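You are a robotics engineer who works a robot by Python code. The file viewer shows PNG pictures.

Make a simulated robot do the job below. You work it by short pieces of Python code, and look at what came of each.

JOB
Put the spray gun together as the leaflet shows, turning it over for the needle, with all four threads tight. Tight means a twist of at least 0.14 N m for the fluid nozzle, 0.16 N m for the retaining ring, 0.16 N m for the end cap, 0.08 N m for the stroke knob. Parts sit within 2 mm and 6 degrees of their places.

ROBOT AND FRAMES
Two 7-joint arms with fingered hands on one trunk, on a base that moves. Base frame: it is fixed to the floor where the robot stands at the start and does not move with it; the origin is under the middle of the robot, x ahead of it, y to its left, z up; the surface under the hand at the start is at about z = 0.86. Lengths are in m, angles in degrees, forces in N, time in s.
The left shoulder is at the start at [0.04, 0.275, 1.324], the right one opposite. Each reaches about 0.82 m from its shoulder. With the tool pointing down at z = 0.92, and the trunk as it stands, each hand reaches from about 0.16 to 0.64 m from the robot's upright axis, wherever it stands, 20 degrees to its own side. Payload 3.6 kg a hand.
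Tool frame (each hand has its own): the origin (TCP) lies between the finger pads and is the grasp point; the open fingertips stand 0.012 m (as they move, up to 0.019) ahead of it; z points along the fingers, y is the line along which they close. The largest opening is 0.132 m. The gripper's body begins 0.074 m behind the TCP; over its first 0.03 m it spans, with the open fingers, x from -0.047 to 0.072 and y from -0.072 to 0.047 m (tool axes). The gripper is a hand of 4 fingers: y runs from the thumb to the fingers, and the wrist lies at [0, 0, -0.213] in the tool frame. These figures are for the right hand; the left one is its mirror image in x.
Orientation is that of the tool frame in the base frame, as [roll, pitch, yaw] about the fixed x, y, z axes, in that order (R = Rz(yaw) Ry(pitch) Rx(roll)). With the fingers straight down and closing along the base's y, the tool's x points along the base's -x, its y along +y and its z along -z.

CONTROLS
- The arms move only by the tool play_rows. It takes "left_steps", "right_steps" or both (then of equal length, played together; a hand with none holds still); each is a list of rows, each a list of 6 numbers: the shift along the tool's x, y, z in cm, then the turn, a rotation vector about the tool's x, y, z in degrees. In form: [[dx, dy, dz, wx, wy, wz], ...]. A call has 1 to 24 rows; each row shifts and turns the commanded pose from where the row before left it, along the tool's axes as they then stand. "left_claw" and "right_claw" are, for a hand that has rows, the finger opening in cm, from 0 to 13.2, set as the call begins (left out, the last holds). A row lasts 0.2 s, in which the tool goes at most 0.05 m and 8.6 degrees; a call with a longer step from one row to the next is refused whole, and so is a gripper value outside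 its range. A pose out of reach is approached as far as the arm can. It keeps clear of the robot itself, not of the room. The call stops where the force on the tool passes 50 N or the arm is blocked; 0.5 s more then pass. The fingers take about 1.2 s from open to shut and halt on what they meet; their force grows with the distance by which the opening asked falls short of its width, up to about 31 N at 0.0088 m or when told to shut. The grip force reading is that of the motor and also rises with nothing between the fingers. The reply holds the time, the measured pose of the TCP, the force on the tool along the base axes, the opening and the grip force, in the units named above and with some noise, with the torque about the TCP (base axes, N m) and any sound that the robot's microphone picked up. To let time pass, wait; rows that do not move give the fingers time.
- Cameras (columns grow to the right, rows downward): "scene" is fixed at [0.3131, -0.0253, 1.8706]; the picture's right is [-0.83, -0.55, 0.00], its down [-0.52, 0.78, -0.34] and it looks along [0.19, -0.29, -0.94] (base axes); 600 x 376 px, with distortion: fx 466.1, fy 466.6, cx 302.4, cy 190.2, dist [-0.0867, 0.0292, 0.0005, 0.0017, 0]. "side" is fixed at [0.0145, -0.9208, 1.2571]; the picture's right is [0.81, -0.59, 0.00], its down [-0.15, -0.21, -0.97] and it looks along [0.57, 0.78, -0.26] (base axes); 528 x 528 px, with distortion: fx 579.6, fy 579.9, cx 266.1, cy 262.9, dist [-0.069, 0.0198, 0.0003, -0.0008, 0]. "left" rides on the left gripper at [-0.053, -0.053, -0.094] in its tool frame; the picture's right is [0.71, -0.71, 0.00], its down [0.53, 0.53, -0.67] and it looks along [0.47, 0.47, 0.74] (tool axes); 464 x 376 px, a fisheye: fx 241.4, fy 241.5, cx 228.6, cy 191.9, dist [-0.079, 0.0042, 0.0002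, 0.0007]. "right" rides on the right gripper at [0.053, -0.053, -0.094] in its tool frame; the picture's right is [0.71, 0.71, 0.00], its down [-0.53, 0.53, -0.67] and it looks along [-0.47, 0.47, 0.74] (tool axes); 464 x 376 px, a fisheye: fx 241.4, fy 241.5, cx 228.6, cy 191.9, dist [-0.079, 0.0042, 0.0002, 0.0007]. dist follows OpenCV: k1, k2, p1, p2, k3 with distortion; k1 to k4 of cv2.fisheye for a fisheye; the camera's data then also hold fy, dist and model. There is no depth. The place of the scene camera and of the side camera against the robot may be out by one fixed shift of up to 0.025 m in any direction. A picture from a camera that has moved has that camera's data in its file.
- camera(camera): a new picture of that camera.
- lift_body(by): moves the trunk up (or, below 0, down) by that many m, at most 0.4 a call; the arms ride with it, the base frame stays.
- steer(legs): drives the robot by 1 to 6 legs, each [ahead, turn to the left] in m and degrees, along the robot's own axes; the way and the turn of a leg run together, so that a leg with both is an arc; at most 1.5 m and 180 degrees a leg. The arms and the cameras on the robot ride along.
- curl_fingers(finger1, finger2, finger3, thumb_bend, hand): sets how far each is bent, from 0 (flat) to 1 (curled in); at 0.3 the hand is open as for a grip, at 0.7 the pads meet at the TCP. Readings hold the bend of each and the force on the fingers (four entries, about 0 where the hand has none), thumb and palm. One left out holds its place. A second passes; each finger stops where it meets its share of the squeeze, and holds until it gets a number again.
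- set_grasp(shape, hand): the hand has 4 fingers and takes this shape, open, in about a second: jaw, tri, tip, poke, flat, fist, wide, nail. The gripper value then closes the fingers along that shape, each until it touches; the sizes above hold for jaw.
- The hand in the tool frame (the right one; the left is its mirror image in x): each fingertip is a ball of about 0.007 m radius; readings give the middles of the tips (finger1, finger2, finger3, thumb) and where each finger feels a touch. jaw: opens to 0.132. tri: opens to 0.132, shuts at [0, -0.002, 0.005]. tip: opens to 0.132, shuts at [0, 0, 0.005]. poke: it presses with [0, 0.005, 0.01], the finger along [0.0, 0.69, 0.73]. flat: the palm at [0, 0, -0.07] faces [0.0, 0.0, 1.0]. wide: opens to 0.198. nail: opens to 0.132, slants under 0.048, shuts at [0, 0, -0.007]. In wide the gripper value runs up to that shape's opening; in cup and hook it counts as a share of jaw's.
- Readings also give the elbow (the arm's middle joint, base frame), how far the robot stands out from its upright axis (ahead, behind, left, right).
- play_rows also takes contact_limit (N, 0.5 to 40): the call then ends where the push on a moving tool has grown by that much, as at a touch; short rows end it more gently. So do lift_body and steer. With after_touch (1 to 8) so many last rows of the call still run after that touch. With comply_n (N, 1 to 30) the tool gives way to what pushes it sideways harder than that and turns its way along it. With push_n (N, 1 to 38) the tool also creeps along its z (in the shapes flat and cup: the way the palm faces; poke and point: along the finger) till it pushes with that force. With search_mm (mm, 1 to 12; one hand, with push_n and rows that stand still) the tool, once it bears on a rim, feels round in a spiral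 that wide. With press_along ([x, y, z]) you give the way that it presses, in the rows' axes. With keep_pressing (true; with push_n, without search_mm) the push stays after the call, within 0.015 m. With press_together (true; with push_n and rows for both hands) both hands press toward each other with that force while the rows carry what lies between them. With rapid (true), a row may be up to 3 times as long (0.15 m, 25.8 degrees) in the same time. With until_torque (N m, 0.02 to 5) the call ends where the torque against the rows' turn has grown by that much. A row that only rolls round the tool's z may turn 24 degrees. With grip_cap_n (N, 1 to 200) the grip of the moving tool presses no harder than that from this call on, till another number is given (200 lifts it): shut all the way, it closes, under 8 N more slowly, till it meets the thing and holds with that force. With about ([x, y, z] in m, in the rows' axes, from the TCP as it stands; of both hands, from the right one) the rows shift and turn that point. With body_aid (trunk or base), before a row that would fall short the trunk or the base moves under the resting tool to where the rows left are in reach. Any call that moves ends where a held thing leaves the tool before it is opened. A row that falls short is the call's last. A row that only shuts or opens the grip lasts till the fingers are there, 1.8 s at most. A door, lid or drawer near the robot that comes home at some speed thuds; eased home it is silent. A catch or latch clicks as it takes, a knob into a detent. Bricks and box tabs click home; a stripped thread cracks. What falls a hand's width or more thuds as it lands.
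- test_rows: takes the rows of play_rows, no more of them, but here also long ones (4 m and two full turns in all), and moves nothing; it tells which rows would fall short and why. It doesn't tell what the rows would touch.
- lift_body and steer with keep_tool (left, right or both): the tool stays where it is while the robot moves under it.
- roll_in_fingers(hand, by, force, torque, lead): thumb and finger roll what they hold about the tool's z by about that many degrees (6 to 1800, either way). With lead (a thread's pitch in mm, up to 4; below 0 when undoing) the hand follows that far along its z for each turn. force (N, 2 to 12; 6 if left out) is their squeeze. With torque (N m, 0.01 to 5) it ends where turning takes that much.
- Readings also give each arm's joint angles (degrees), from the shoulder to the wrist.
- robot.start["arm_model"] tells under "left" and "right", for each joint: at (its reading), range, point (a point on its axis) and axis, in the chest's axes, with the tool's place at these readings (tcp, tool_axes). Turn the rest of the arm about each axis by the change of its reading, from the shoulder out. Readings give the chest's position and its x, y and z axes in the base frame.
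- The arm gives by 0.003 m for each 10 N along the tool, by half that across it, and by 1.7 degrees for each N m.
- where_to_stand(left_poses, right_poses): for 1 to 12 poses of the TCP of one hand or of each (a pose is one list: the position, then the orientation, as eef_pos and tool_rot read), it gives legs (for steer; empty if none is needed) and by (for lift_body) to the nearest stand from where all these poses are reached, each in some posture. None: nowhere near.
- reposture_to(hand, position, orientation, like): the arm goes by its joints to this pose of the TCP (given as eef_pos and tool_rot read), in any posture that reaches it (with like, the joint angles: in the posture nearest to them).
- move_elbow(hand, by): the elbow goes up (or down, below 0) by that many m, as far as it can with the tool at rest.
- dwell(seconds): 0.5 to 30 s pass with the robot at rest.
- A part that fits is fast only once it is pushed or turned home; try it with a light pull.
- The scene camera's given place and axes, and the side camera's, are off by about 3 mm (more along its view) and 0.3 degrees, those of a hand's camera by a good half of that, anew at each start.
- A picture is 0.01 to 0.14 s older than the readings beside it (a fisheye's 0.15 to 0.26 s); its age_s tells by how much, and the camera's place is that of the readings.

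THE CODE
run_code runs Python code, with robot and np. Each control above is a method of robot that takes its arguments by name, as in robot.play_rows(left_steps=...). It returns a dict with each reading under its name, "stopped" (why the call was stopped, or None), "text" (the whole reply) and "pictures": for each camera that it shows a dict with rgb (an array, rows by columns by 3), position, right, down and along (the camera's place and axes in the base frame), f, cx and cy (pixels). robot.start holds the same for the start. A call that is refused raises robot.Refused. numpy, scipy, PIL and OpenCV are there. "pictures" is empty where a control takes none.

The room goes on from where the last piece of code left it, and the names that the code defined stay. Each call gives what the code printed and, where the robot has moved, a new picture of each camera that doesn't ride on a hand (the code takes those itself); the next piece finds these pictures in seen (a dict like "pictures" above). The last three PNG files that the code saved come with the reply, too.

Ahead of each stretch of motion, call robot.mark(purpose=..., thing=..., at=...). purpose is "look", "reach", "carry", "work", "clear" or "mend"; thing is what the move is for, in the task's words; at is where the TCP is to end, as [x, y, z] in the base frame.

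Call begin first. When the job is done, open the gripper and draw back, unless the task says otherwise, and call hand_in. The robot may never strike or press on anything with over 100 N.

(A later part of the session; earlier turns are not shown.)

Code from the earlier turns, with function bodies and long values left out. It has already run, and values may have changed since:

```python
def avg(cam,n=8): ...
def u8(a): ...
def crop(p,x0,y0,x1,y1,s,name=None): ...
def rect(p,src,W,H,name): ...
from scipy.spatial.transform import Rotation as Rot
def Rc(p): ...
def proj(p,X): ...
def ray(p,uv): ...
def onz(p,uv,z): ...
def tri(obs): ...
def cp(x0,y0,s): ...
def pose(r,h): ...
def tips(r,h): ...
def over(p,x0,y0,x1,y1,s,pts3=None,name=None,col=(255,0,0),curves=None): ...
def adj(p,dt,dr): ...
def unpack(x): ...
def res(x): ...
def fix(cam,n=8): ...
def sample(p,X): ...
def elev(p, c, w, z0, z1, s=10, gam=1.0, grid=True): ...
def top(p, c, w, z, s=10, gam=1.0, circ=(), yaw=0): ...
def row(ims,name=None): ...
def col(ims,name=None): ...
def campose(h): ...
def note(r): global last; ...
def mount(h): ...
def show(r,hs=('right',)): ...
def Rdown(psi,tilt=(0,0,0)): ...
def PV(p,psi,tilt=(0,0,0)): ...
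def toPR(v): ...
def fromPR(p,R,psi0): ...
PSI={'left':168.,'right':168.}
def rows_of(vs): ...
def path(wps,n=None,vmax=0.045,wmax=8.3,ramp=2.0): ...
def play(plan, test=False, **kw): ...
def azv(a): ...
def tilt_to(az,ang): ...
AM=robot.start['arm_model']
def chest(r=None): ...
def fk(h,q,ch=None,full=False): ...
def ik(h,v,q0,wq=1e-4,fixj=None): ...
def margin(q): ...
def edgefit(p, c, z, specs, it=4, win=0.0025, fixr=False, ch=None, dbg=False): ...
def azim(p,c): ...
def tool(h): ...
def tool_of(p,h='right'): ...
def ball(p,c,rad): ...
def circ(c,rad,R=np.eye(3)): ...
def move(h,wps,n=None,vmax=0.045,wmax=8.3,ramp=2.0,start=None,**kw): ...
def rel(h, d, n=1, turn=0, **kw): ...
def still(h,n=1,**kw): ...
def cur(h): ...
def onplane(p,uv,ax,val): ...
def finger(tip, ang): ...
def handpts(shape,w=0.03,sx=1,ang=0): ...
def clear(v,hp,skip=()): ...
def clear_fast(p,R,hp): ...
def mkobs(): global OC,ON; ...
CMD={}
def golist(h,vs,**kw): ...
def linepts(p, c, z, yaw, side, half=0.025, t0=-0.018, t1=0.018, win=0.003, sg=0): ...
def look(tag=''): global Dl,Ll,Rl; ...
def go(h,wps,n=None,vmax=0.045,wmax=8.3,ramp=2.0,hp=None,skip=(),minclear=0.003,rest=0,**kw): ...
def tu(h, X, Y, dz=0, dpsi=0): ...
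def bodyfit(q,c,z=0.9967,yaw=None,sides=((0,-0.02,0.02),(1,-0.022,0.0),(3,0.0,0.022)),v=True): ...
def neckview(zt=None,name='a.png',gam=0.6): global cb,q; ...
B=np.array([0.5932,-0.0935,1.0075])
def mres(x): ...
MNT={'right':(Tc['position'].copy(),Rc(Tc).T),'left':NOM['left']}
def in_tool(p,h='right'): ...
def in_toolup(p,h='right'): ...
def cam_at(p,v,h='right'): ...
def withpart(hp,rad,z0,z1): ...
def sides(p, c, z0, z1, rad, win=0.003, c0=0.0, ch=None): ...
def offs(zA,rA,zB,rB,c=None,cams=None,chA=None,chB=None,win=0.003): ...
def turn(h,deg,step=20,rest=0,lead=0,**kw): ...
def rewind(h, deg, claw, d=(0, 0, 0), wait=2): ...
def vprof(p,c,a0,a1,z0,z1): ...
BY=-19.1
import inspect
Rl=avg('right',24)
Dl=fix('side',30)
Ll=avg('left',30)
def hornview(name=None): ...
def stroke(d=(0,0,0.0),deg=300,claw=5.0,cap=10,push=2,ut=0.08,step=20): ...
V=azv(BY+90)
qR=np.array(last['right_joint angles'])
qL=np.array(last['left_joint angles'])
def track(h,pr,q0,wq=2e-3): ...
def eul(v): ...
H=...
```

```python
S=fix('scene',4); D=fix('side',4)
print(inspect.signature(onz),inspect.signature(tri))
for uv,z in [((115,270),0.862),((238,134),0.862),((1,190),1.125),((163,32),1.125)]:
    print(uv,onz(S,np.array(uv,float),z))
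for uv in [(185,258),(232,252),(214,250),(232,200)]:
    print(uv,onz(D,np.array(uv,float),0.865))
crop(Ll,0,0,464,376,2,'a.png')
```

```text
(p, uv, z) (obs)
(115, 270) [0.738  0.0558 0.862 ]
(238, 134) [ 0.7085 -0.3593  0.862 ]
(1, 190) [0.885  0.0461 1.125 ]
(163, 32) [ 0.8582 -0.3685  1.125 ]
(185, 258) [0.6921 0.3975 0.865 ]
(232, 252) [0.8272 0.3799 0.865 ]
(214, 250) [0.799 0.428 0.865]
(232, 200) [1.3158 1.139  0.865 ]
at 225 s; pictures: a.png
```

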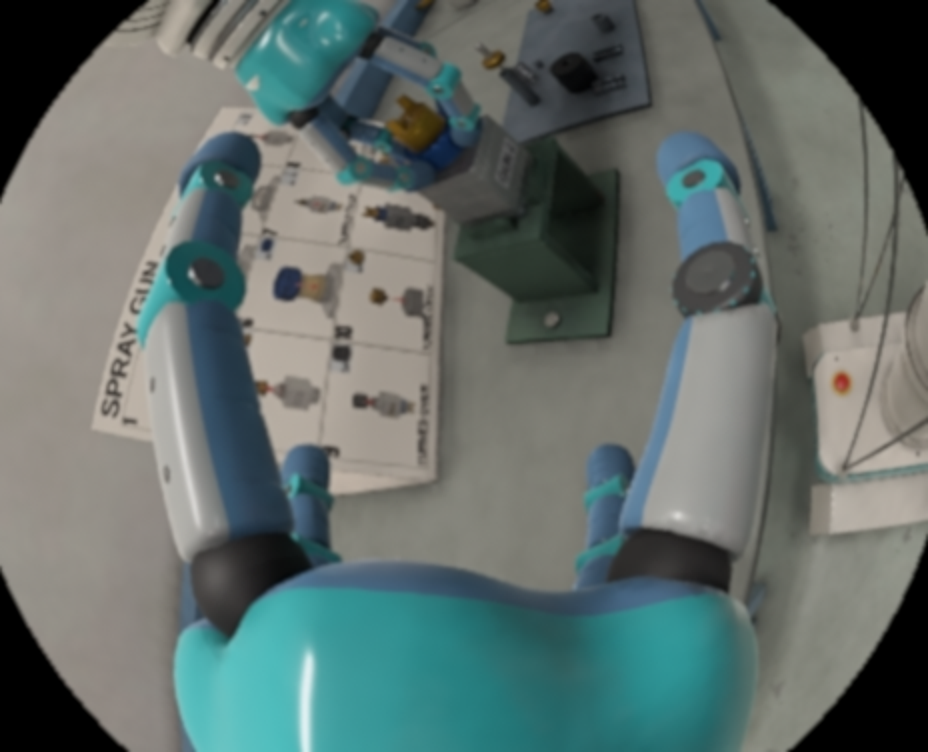

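```python
crop(Rl,80,0,384,260,3,'a.png')
row([elev(Dl,B,0.055,0.93,1.06,s=6,gam=0.7),elev(Ll,B,0.055,0.93,1.06,s=6,gam=0.7)],'b.png')
```

```text
at 225 s; pictures: a.png, b.png
```

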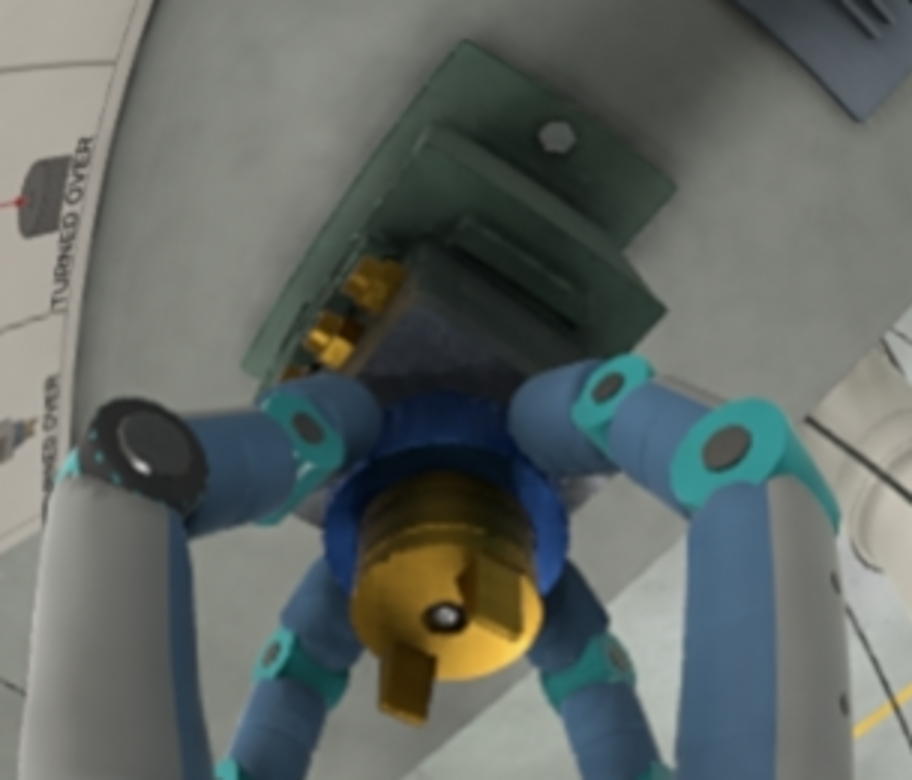

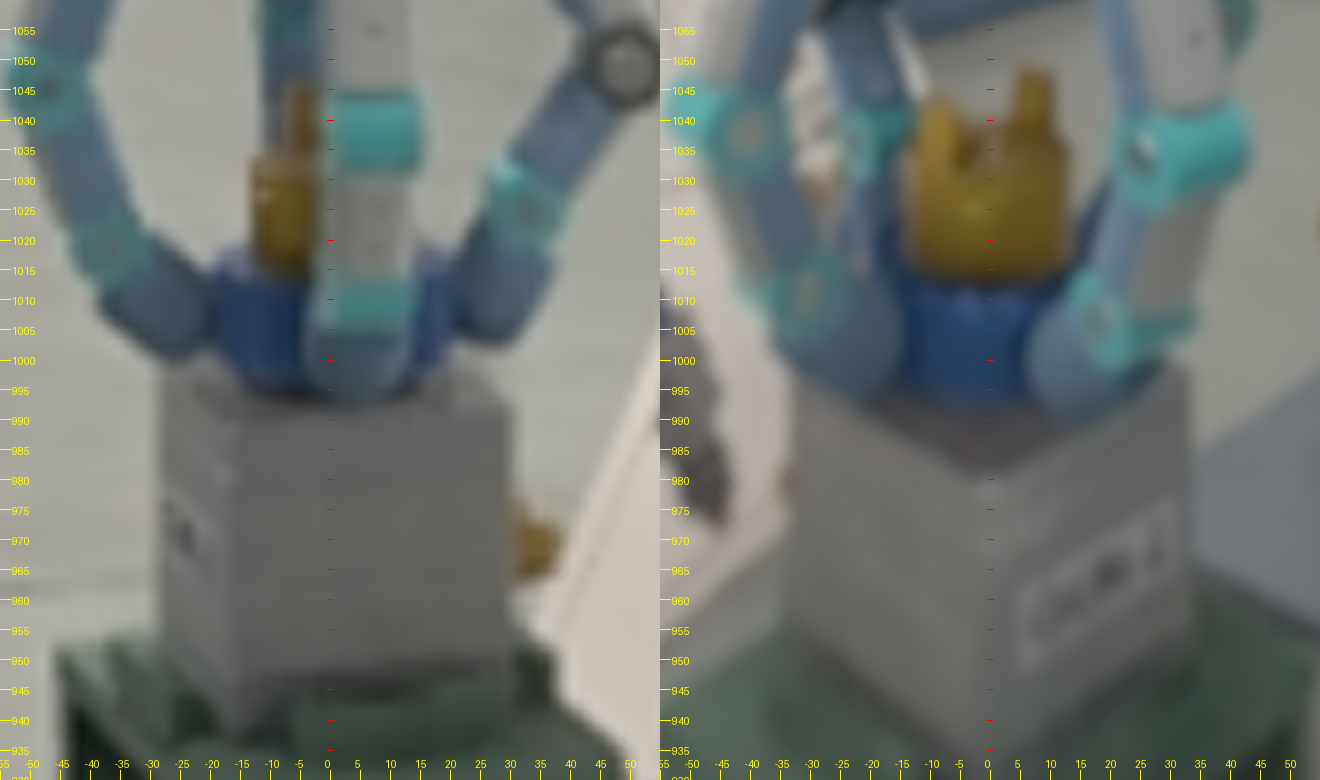

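```python
robot.mark(purpose='reach',thing='gun body',at=[float(B[0]),float(B[1]),0.995])
c=CMD['right'].copy(); c[:2]=[0.5937,-0.0946]
def at(z,psi): return PV([c[0],c[1],z],psi)
vs=[at(1.015,242),at(1.015,244),at(1.0135,248),at(1.009,250.5),at(1.002,250.9),at(0.997,250.9),at(0.995,250.9),at(0.995,250.9)]
r=golist('right',vs,right_claw=6.4,contact_limit=6); show(r)
look(); m=cur('right'); print(m)
Tl=in_toolup(Rl)
row([top(Tl,[0,0],0.045,0.9967+0.002-m[2],s=7,gam=0.7),elev(Dl,B,0.045,0.955,1.045,s=7,gam=0.7)],'a.png')
```

```text
t 227.1 stopped: None
right pos [0.5954, -0.0928, 0.9963] rot [-179.6, -0.2, -109.6] F [0.6, 0.5, 1.3] T [0.01, 0.01, 0.02] w 0.0626 gf 0.0 jaw
   ff [0.1, 0.0, 0.0, 0.0, 0.1, 0.0] tips [[0.0381, 0.0003, 0.0052], [-0.0001, 0.0371, 0.0052], [-0.0376, -0.0002, 0.0054], [-0.0001, -0.0381, 0.006]] q [83.5, 17.8, -84.1, 80.8, -94.7, 78.0, 87.3]
   extra {"right joints allow a turn about the tool's z of": [80.0, -260.0]}
[  0.5947  -0.0938   0.9955  -0.3463  -0.2946  -0.     250.3392]
at 227 s; pictures: scene, side, a.png
```

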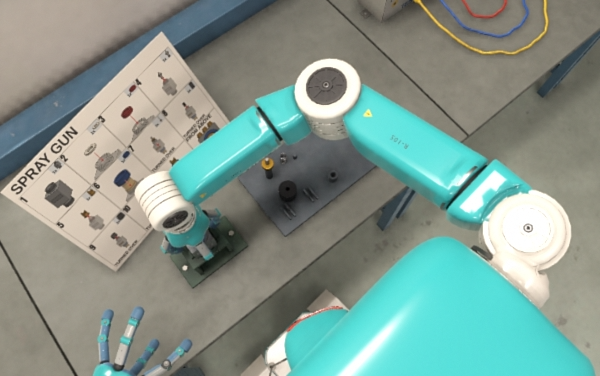

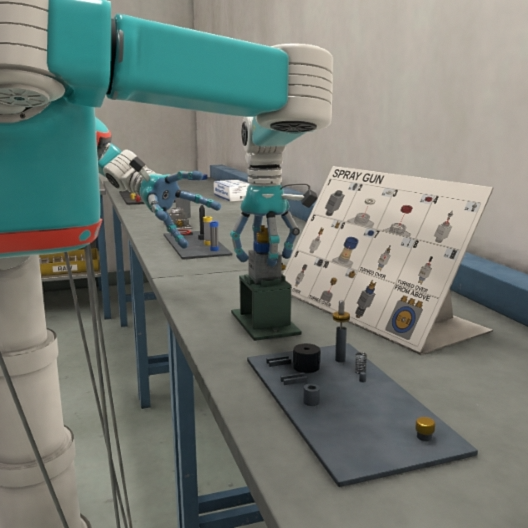

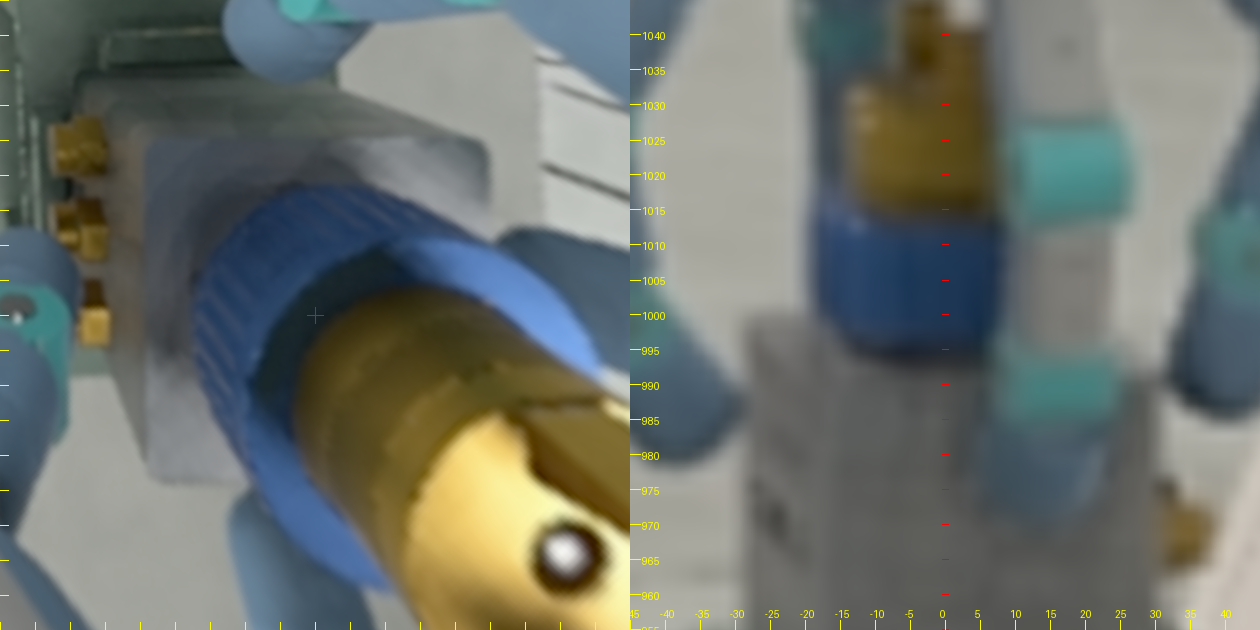

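```python
r=still('right',3,right_claw=0,grip_cap_n=18); show(r)
H=np.array([0.555,-0.0805,1.11])
Lpre=PV(H+V*0.125,160.9,tilt_to(BY-90,90))
q1,e=ik('left',Lpre,[26,45,-32,95,-47,66,-84],wq=2e-3); print(q1,e)
pos,ori=eul(Lpre)
robot.mark(purpose='reach',thing='gun body (hand-over to turn it over)',at=pos)
try:
    r=note(robot.reposture_to(hand='left',position=pos,orientation=ori,like=[float(x) for x in q1])); PSI['left']=160.9; CMD['left']=Lpre.copy(); show(r,('left','right'))
except robot.Refused as ex: print('refused',ex)
```

```text
t 228.7 stopped: None
right pos [0.5948, -0.0938, 0.9951] rot [-179.6, -0.2, -109.6] F [1.5, -0.2, 0.4] T [-0.04, -0.01, 0.0] w 0.0461 gf 18.3 jaw
   ff [15.6, 15.3, 15.6, 0.0, 16.1, 0.0] tips [[0.0286, -0.0004, 0.0057], [0.0009, 0.0292, 0.0042], [-0.0276, 0.0, 0.0052], [-0.0006, -0.0284, 0.0049]] q [83.4, 17.8, -84.1, 80.9, -94.8, 77.9, 87.4]
   extra {'left_mean force': [0.1, -0.1, -0.06], 'right_mean force': [0.24, 0.04, -0.02], 'right_touch': [[0.0244, 0.0001, 0.0049], [-0.0001, 0.0261, 0.0038], [-0.0248, 0.0002, 0.0055], [0.0, -0.0238, 0.0051]], "right joints allow a turn about the tool's z of": [80.0, -260.0]}
[ 25.6551  43.8385 -28.3802  94.4256 -42.0174  66.4117 -83.6506] 0.00011556354601317713
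t 232.2 stopped: None
left pos [0.5971, 0.0377, 1.1097] rot [-89.9, 0.1, 160.8] F [0.1, 0.1, -0.2] T [0.0, 0.01, 0.01] w 0.1318 gf 0.1 jaw
   ff [0.1, 0.0, 0.1, 0.0, 0.1, 0.0] tips [[-0.0736, 0.0008, 0.0046], [-0.0009, 0.0739, 0.0052], [0.0736, -0.0001, 0.0052], [0.0002, -0.0724, 0.0058]] q [32.0, 52.3, -41.8, 95.1, -28.2, 59.8, -93.7]
right pos [0.5948, -0.0937, 0.995] rot [-179.6, -0.2, -109.6] F [1.7, 0.0, -0.4] T [0.01, 0.01, 0.0] w 0.0461 gf 18.0 jaw
   ff [15.6, 15.5, 15.5, 0.0, 16.3, 0.0] tips [[0.0286, -0.0004, 0.0057], [0.0009, 0.0292, 0.0042], [-0.0276, 0.0, 0.0052], [-0.0006, -0.0284, 0.0049]] q [83.5, 17.8, -84.1, 80.9, -94.8, 77.9, 87.4]
   extra {'right_touch': [[0.025, 0.0007, 0.0051], [0.0, 0.0258, 0.0043], [-0.0246, -0.0002, 0.0048], [0.0003, -0.0249, 0.0055]]}
at 232 s; pictures: scene, side
```

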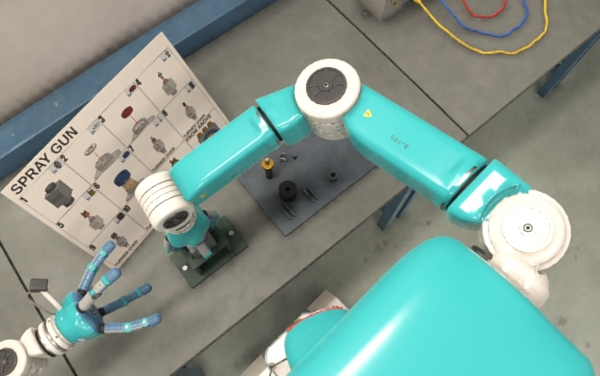

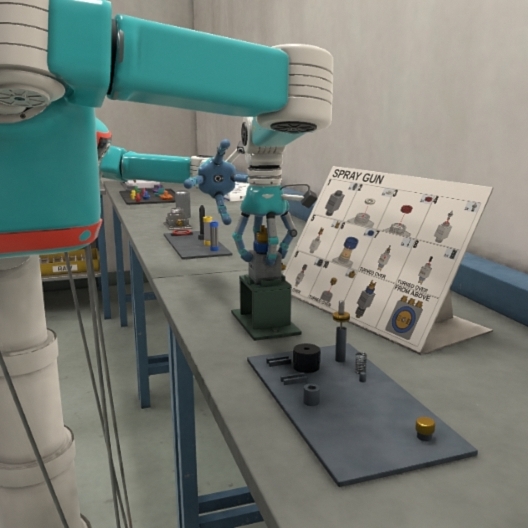

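```python
Rh=PV(H-V*0.0223,250.9,tilt_to(BY+90,90))
robot.mark(purpose='carry',thing='gun body (turn it over)',at=[float(x) for x in Rh[:3]])
c=CMD['right'].copy()
vs=[at(z,250.9) for z in (0.998,1.005,1.017,1.032,1.047,1.056,1.058,1.058)]
r=golist('right',vs); show(r)
look()
row([elev(Dl,B,0.055,0.93,1.12,s=5,gam=0.7),elev(Ll,B,0.055,0.93,1.12,s=5,gam=0.7)],'a.png'); crop(Ll,0,0,464,376,2,'b.png')
```

```text
t 234.1 stopped: None
right pos [0.5946, -0.0931, 1.0574] rot [-179.6, -0.2, -109.6] F [-0.4, 0.4, -5.7] T [0.0, -0.02, -0.01] w 0.0461 gf 18.1 jaw
   ff [15.5, 15.5, 15.4, 0.0, 15.9, 0.1] tips [[0.0286, -0.0004, 0.0057], [0.0009, 0.0292, 0.0042], [-0.0276, 0.0, 0.0052], [-0.0006, -0.0284, 0.0049]] q [88.7, 20.7, -80.0, 84.1, -89.9, 83.0, 88.2]
   extra {'right_touch': [[0.0254, 0.0005, 0.0047], [0.0005, 0.0258, 0.0035], [-0.0247, 0.0003, 0.0047], [0.0002, -0.0243, 0.005]], "right joints allow a turn about the tool's z of": [80.0, -260.0]}
at 234 s; pictures: scene, side, a.png, b.png
```

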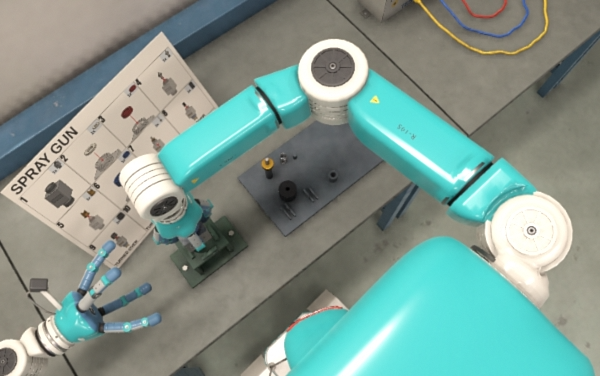

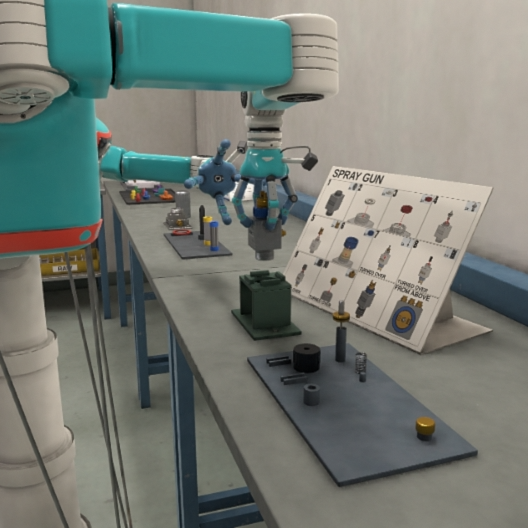

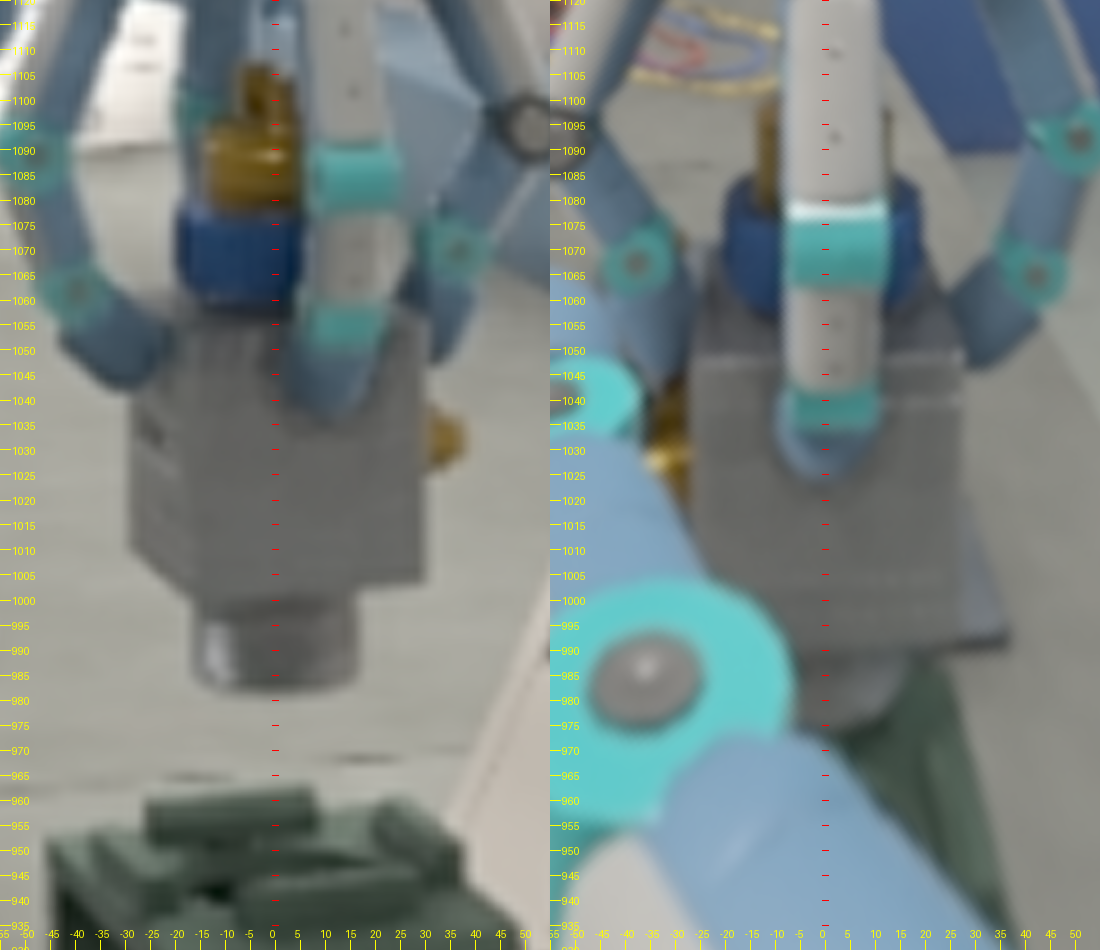

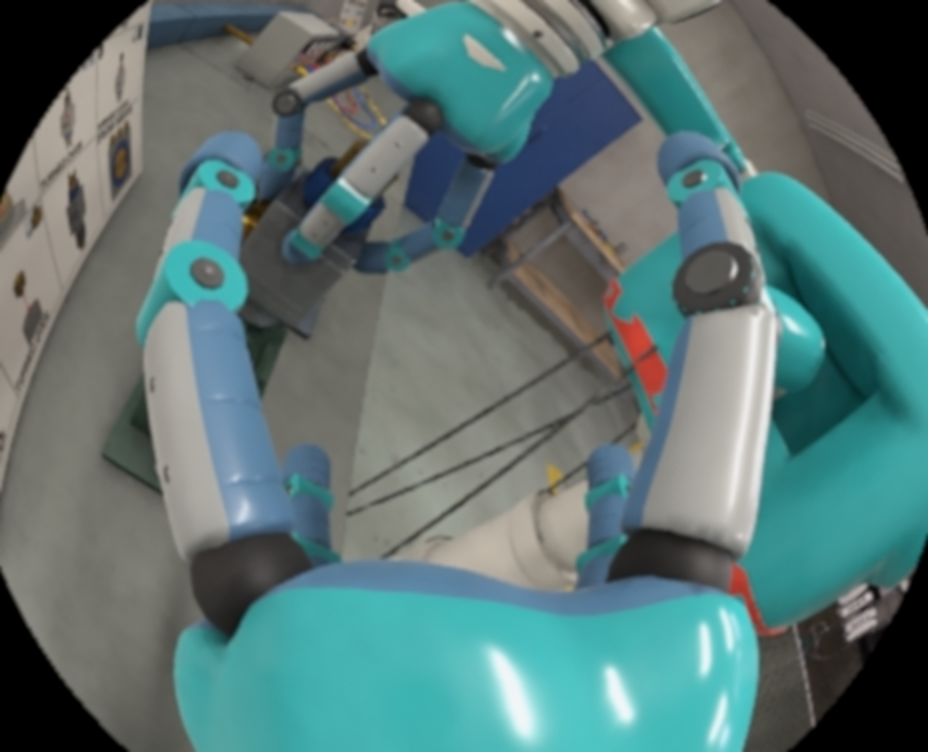

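```python
wps=[PV([0.580,-0.096,1.088],250.9,tilt_to(BY+90,28)),Rh]
pr=path([CMD['right']]+wps,wmax=7.5); print(len(pr)); r=play({'right':pr},test=True)
if 'every row is in reach' in r['text']:
    r=go('right',wps,wmax=7.5,rest=2,grip_cap_n=25); show(r,('right','left'))
    look(); S=fix('scene',6)
    row([crop(Ll,60,20,400,320,2),crop(Rl,60,20,400,320,2)],'a.png')
```

```text
16
every row is in reach
right fingertips at the last pose, as now bent (base frame): [[0.55, -0.096, 1.08], [0.522, -0.087, 1.109], [0.55, -0.096, 1.137], [0.576, -0.105, 1.109]]
t 237.9 stopped: None
right pos [0.5478, -0.1001, 1.1082] rot [-122.3, 89.6, -52.1] F [-0.3, 0.2, -4.8] T [-0.07, 0.04, 0.02] w 0.0462 gf 24.8 jaw
   ff [23.9, 22.2, 21.5, 0.0, 23.3, 0.0] tips [[0.0286, -0.0006, 0.0043], [0.0009, 0.0292, 0.0042], [-0.0276, 0.0, 0.0052], [-0.0004, -0.027, 0.0048]] q [26.7, 38.2, -43.4, 112.5, -64.6, 27.3, 23.4]
left pos [0.5971, 0.0376, 1.1096] rot [-89.9, 0.0, 160.9] F [0.4, -0.7, 0.4] T [-0.04, 0.01, 0.0] w 0.1318 gf 0.2 jaw
   ff [0.0, 0.1, 0.0, 0.0, 0.0, 0.1] tips [[-0.0736, 0.0008, 0.0046], [-0.0009, 0.0739, 0.0052], [0.0736, -0.0001, 0.0052], [0.0002, -0.0724, 0.0058]] q [32.0, 52.3, -41.8, 95.2, -28.2, 59.8, -93.6]
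   extra {'left_mean force': [0.16, -0.04, 0.03], 'right_mean force': [-0.02, -0.06, -4.94], 'right_touch': [[0.0253, 0.0002, 0.0038], [0.0003, 0.0253, 0.0037], [-0.0238, -0.0006, 0.005], [0.0004, -0.0237, 0.0042]], "right joints allow a turn about the tool's z of": [260.0, -200.0]}
at 238 s; pictures: scene, side, a.png
```

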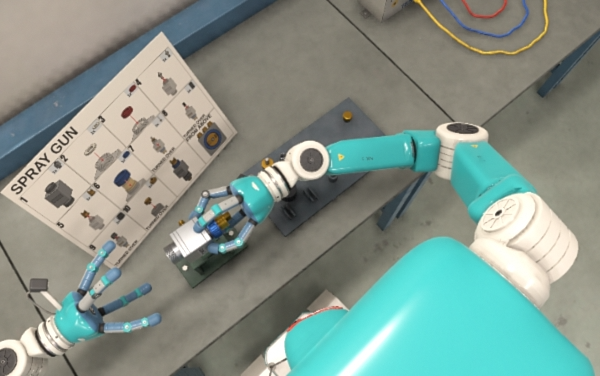

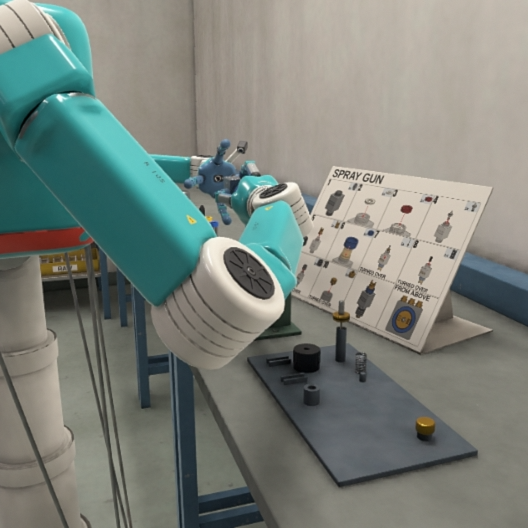

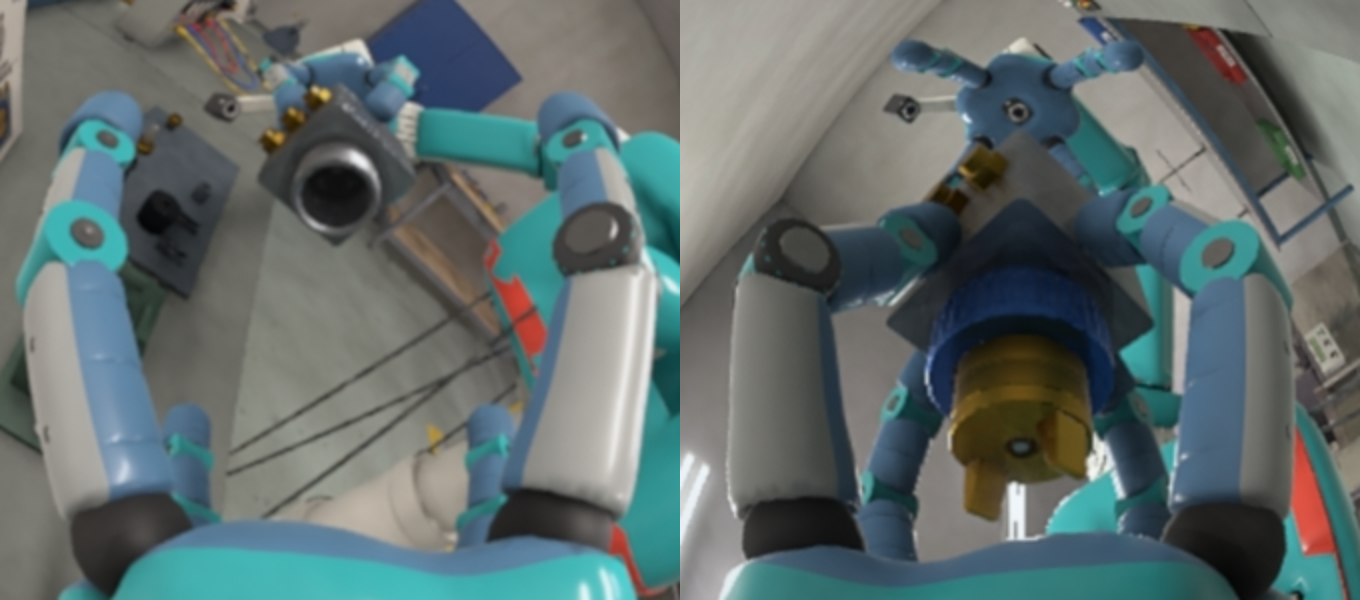

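```python
print(MNT.keys())
TL=in_toolup(Ll,'left'); Tl=in_toolup(Rl,'right')
pL,RL=tool('left'); pR,RR=tool('right'); print(pL,pR, RL.T@(pR-pL), np.round(RL.T@RR,3))
row([top(TL,[0,0],0.04,-0.099,s=8,gam=0.7,circ=(0.0165,)),top(TL,[0,0],0.04,-0.078,s=8,gam=0.7,circ=(0.0165,0.013))],'a.png')
row([top(Tl,[0,0],0.04,0.0037,s=8,gam=0.7,circ=(0.02,)),top(Tl,[0,0],0.04,0.0037+0.0478,s=8,gam=0.7,circ=(0.013,))],'b.png')
print(edgefit(TL,[0,0],-0.078,[(0.0165,0,0,360,0),(0.013,0,0,360,0)],win=0.002))
```

```text
dict_keys(['right', 'left'])
[0.5951 0.035  1.1101] [ 0.5473 -0.0998  1.1091] [0.0014 0.0014 0.1429] [[-0.002  1.    -0.017]
 [ 1.     0.002  0.001]
 [ 0.001 -0.017 -1.   ]]
(array([ 0.0015, -0.0015, -0.078 ]), array([0.0143, 0.0143]), 0.39885030432508256)
at 238 s; pictures: a.png, b.png
```

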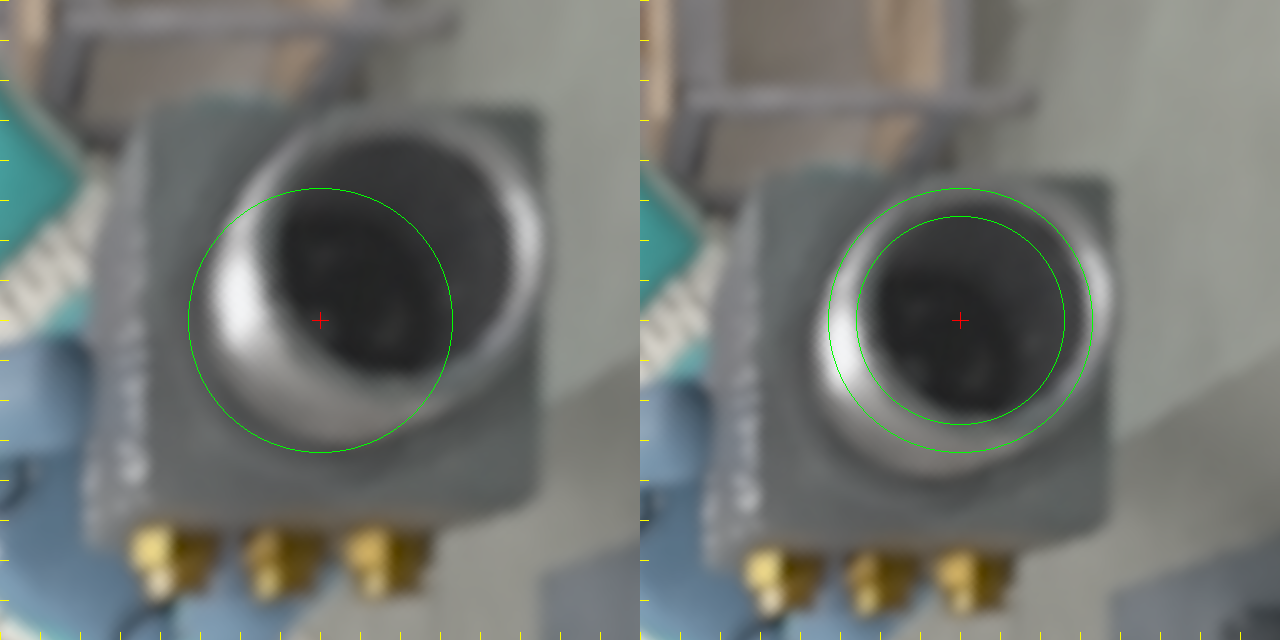

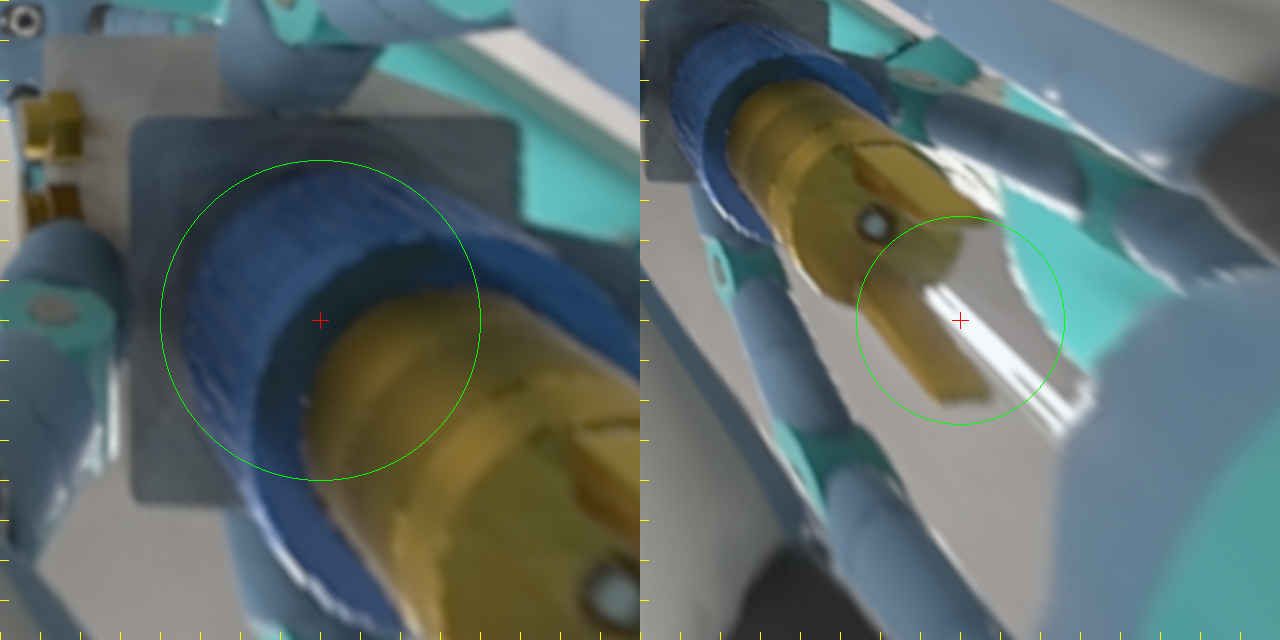

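```python
p_,R_=toPR(CMD['left']); v=CMD['left'].copy(); v[:3]=p_+R_@np.array([0.0015,0.0025,0.098])
robot.mark(purpose='reach',thing='gun body (hand-over to turn it over)',at=[float(x) for x in v[:3]])
r=go('left',[v],vmax=0.02,rest=2,left_claw=7.0); show(r,('left','right'))
look(); TL=in_toolup(Ll,'left'); Tl=in_toolup(Rl,'right')
pL,RL=tool('left'); pR,RR=tool('right'); print(pL,pR, RL.T@(pR-pL))
row([top(TL,[0,0],0.04,0.0,s=8,gam=0.7,circ=(0.0165,)),top(TL,[0,0],0.04,0.021,s=8,gam=0.7,circ=(0.0165,0.0143))],'a.png')
S=fix('scene',8); crop(S,130,180,290,300,6,'b.png')
```

```text
t 240.9 stopped: None
left pos [0.5623, -0.0542, 1.1076] rot [-89.9, 0.0, 160.9] F [-1.1, 0.1, 0.9] T [-0.01, 0.01, 0.0] w 0.07 gf 0.1 jaw
   ff [0.0, 0.1, 0.1, 0.0, 0.0, 0.0] tips [[-0.0424, 0.0, 0.0058], [0.0005, 0.0424, 0.0045], [0.042, 0.0001, 0.0061], [-0.0004, -0.0401, 0.0051]] q [36.7, 43.7, -49.4, 99.7, -34.3, 45.8, -89.8]
right pos [0.5479, -0.1002, 1.1083] rot [-126.2, 89.7, -56.2] F [-0.5, -0.8, -4.6] T [-0.05, 0.03, -0.03] w 0.0462 gf 24.9 jaw
   ff [24.1, 22.1, 21.9, 0.1, 23.2, 0.0] tips [[0.0286, -0.0006, 0.0043], [0.0009, 0.0292, 0.0042], [-0.0282, 0.001, 0.0033], [-0.0004, -0.027, 0.0048]] q [26.6, 38.1, -43.4, 112.4, -64.5, 27.5, 23.3]
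   extra {'left_mean force': [0.18, 0.34, 0.17], 'right_mean force': [0.04, 0.06, -5.01], 'right_touch': [[0.026, -0.0009, 0.0036], [-0.0001, 0.0259, 0.0041], [-0.024, -0.0002, 0.0043], [-0.0008, -0.0242, 0.0035]], "left joints allow a turn about the tool's z of": [100.0, -340.0]}
[ 0.562  -0.0541  1.107 ] [ 0.5473 -0.0997  1.1091] [-0.0009 -0.002   0.0479]
at 241 s; pictures: scene, side, a.png, b.png
```

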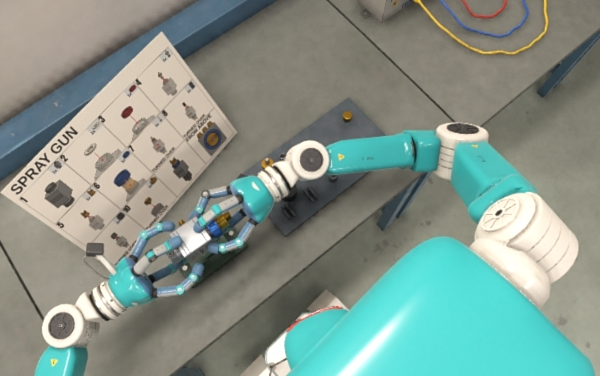

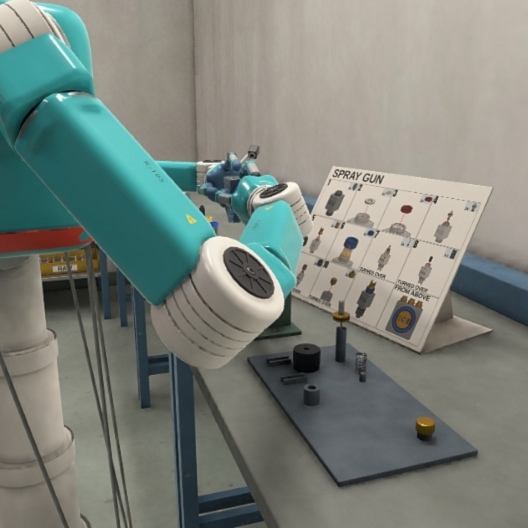

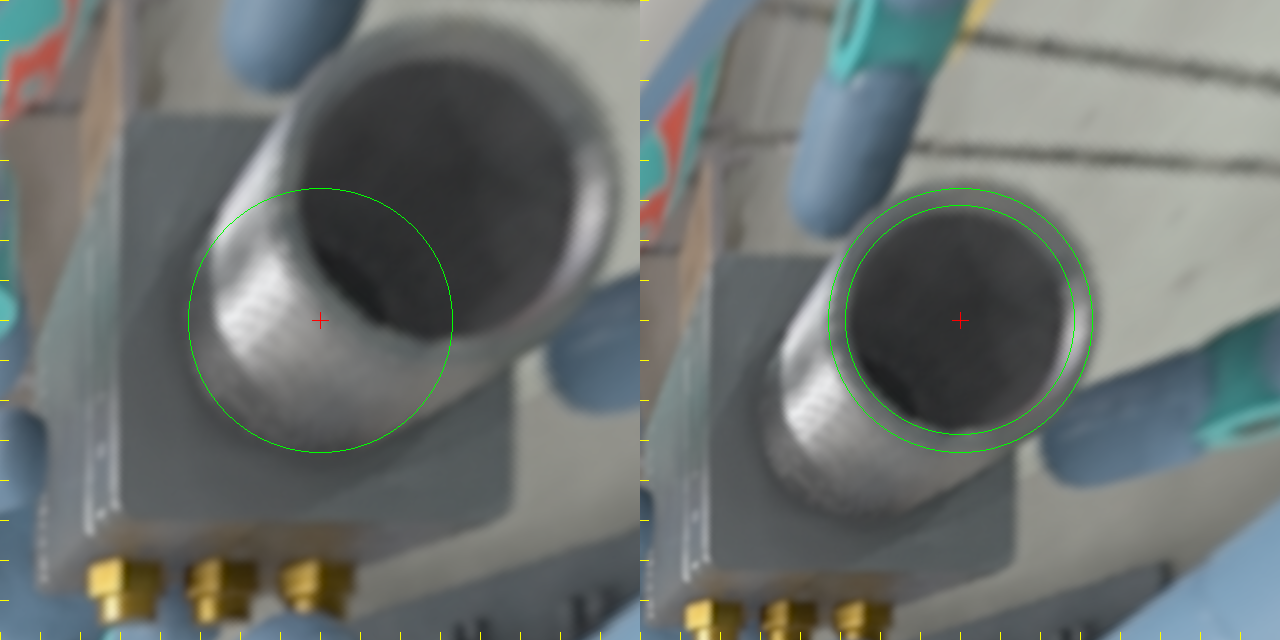

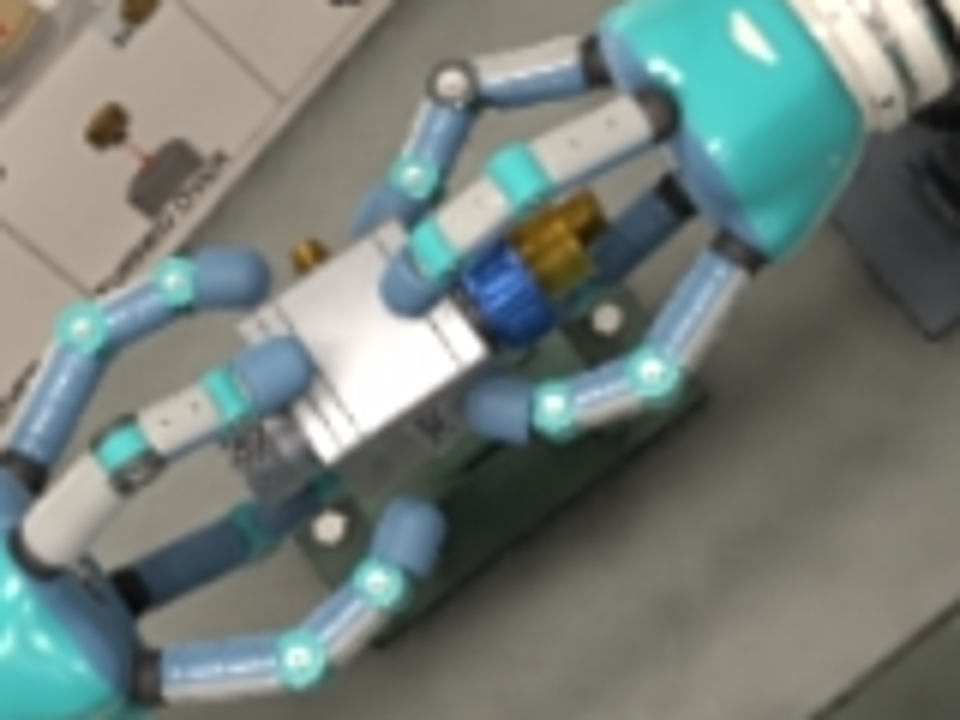

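```python
p_,R_=toPR(CMD['left']); v=CMD['left'].copy(); v[:3]=p_+R_@np.array([0.0004,-0.0005,0.0035])
r=golist('left',[v])
r=still('left',3,left_claw=0,grip_cap_n=25); show(r,('left','right'))
look(); TL=in_toolup(Ll,'left'); print(r.get('left_touch'))
S=fix('scene',8); row([top(TL,[0,0],0.04,0.0035,s=8,gam=0.7,circ=(0.0165,)),crop(S,130,180,290,300,5)],'a.png')
```

```text
t 243.5 stopped: None
left pos [0.5602, -0.0576, 1.1079] rot [-89.9, 0.0, 160.9] F [1.4, -1.5, -0.2] T [0.0, -0.02, 0.01] w 0.0456 gf 25.5 jaw
   ff [22.5, 22.5, 22.0, 0.0, 25.1, 0.0] tips [[-0.0295, -0.0002, 0.0057], [0.0, 0.0275, 0.0039], [0.0271, -0.0003, 0.0046], [0.0, -0.0293, 0.0056]] q [36.9, 43.4, -49.6, 99.9, -34.6, 45.3, -89.6]
right pos [0.5479, -0.1, 1.1082] rot [-128.4, 89.8, -58.2] F [-0.8, 0.6, -5.2] T [-0.09, 0.0, 0.03] w 0.0462 gf 24.6 jaw
   ff [24.4, 22.5, 21.5, 0.0, 23.0, 0.0] tips [[0.0286, -0.0006, 0.0043], [0.0009, 0.0292, 0.0042], [-0.0276, 0.0003, 0.0043], [-0.0004, -0.027, 0.0048]] q [26.7, 38.1, -43.4, 112.4, -64.6, 27.5, 23.3]
   extra {'left_mean force': [0.3, -0.1, 0.44], 'left_touch': [[-0.0252, 0.0, 0.0047], [0.0, 0.0252, 0.0042], [0.0236, 0.0004, 0.0049], [0.0, -0.0249, 0.0054]], 'right_mean force': [-0.26, 0.02, -5.2], 'right_touch': [[0.026, 0.0001, 0.004], [-0.0001, 0.026, 0.0044], [-0.0239, -0.0003, 0.0052], [0.0009, -0.0242, 0.0042]], "left joints allow a turn about the tool's z of": [100.0, -340.0]}
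[[-0.0252, 0.0, 0.0047], [0.0, 0.0252, 0.0042], [0.0236, 0.0004, 0.0049], [0.0, -0.0249, 0.0054]]
at 244 s; pictures: scene, side, a.png
```

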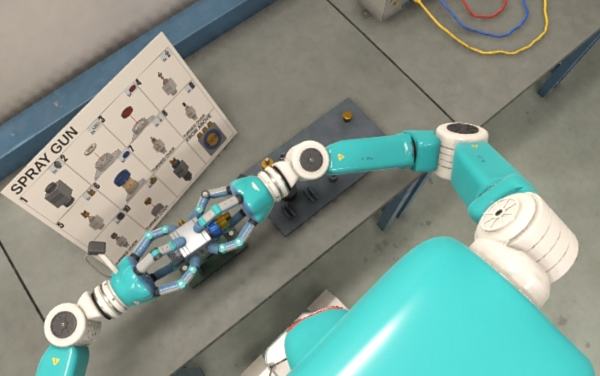

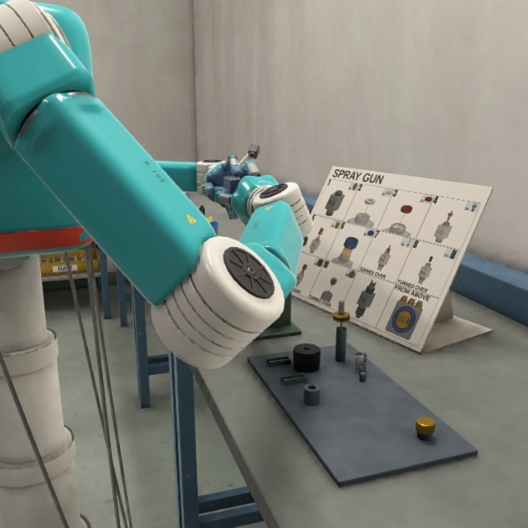

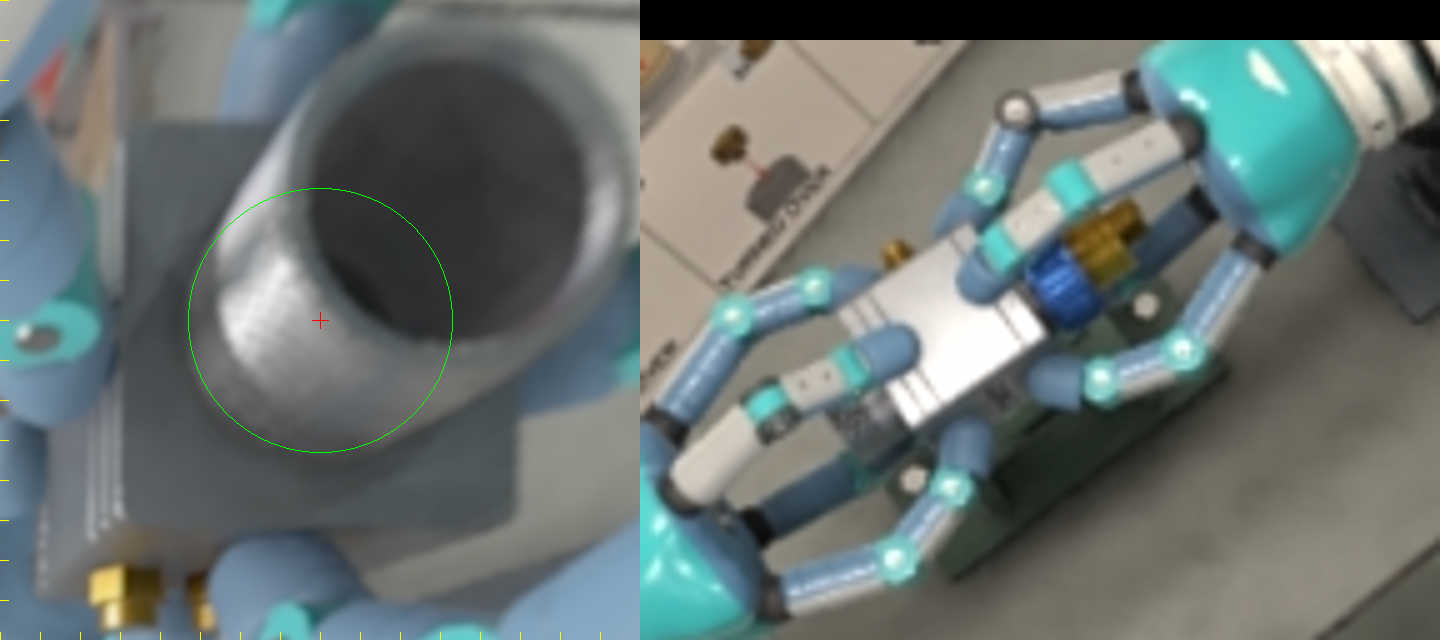

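```python
N=np.array([0.5808,-0.3129])
robot.mark(purpose='clear',thing='gun body',at=[float(N[0]),float(N[1]),1.005])
c0=CMD['right'].copy()
def sh(v,d): w=v.copy(); w[:3]+=d; return w
wps=[sh(c0,-V*0.04),sh(c0,-V*0.08),PV([0.545,-0.262,1.075],250.9,tilt_to(BY+90,48)),PV([N[0],N[1],1.005],250.9)]
pr=path([c0]+wps,vmax=0.035); pr=np.vstack([pr[:1],pr[:1],pr,pr[-1:],pr[-1:]]); print(len(pr)-1)
hpw=handpts('jaw',0.07); print(min(clear(v,hpw,('body','neck')) for v in pr))
r=play({'right':pr},test=True)
if 'every row is in reach' in r['text'] and len(pr)<=25:
    r=golist('right',pr[1:],right_claw=7.0); show(r,('right','left'))
    look(); TL=in_toolup(Ll,'left'); Tl=in_toolup(Rl,'right')
    S=fix('scene',12); row([top(TL,[0,0],0.04,0.0035,s=8,gam=0.7,circ=(0.0165,)),crop(S,130,180,290,300,5)],'a.png'); crop(Rl,0,0,464,376,2,'b.png')
```

```text
20
(np.float64(0.03805581791872276), 'nhold')
every row is in reach
right fingertips at the last pose, as now bent (base frame): [[0.569, -0.34, 1.001], [0.552, -0.303, 1.001], [0.588, -0.286, 1.0], [0.604, -0.322, 1.001]]
t 248.8 stopped: None
right pos [0.5795, -0.3124, 1.0048] rot [-179.7, 0.0, -109.8] F [0.2, -0.6, 0.5] T [0.02, 0.02, 0.01] w 0.0692 gf 0.0 jaw
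   ff [0.0, 0.0, 0.1, 0.0, 0.1, 0.1] tips [[0.0421, 0.0003, 0.0054], [0.0005, 0.0424, 0.0052], [-0.0403, 0.0006, 0.0053], [-0.0002, -0.0409, 0.0069]] q [67.8, 49.9, -71.4, 98.4, -99.7, 83.2, 69.5]
left pos [0.5605, -0.0569, 1.1068] rot [-90.2, 0.0, 161.1] F [0.5, -0.2, -0.4] T [0.17, -0.04, -0.01] w 0.0456 gf 25.1 jaw
   ff [22.9, 25.0, 22.2, 0.1, 23.5, 0.0] tips [[-0.0295, -0.0002, 0.0057], [0.0, 0.0275, 0.0039], [0.0271, -0.0003, 0.0046], [-0.0002, -0.0281, 0.0052]] q [37.1, 43.5, -49.8, 99.9, -34.8, 45.2, -89.4]
   extra {'left_mean force': [0.04, 0.05, 0.14], 'left_touch': [[-0.0262, 0.0, 0.0047], [0.0006, 0.0246, 0.0043], [0.0239, -0.0002, 0.0053], [0.0004, -0.0246, 0.0048]], 'right_mean force': [-0.4, 0.12, 0.16], "right joints allow a turn about the tool's z of": [100.0, -240.0]}
at 249 s; pictures: scene, side, a.png, b.png
```

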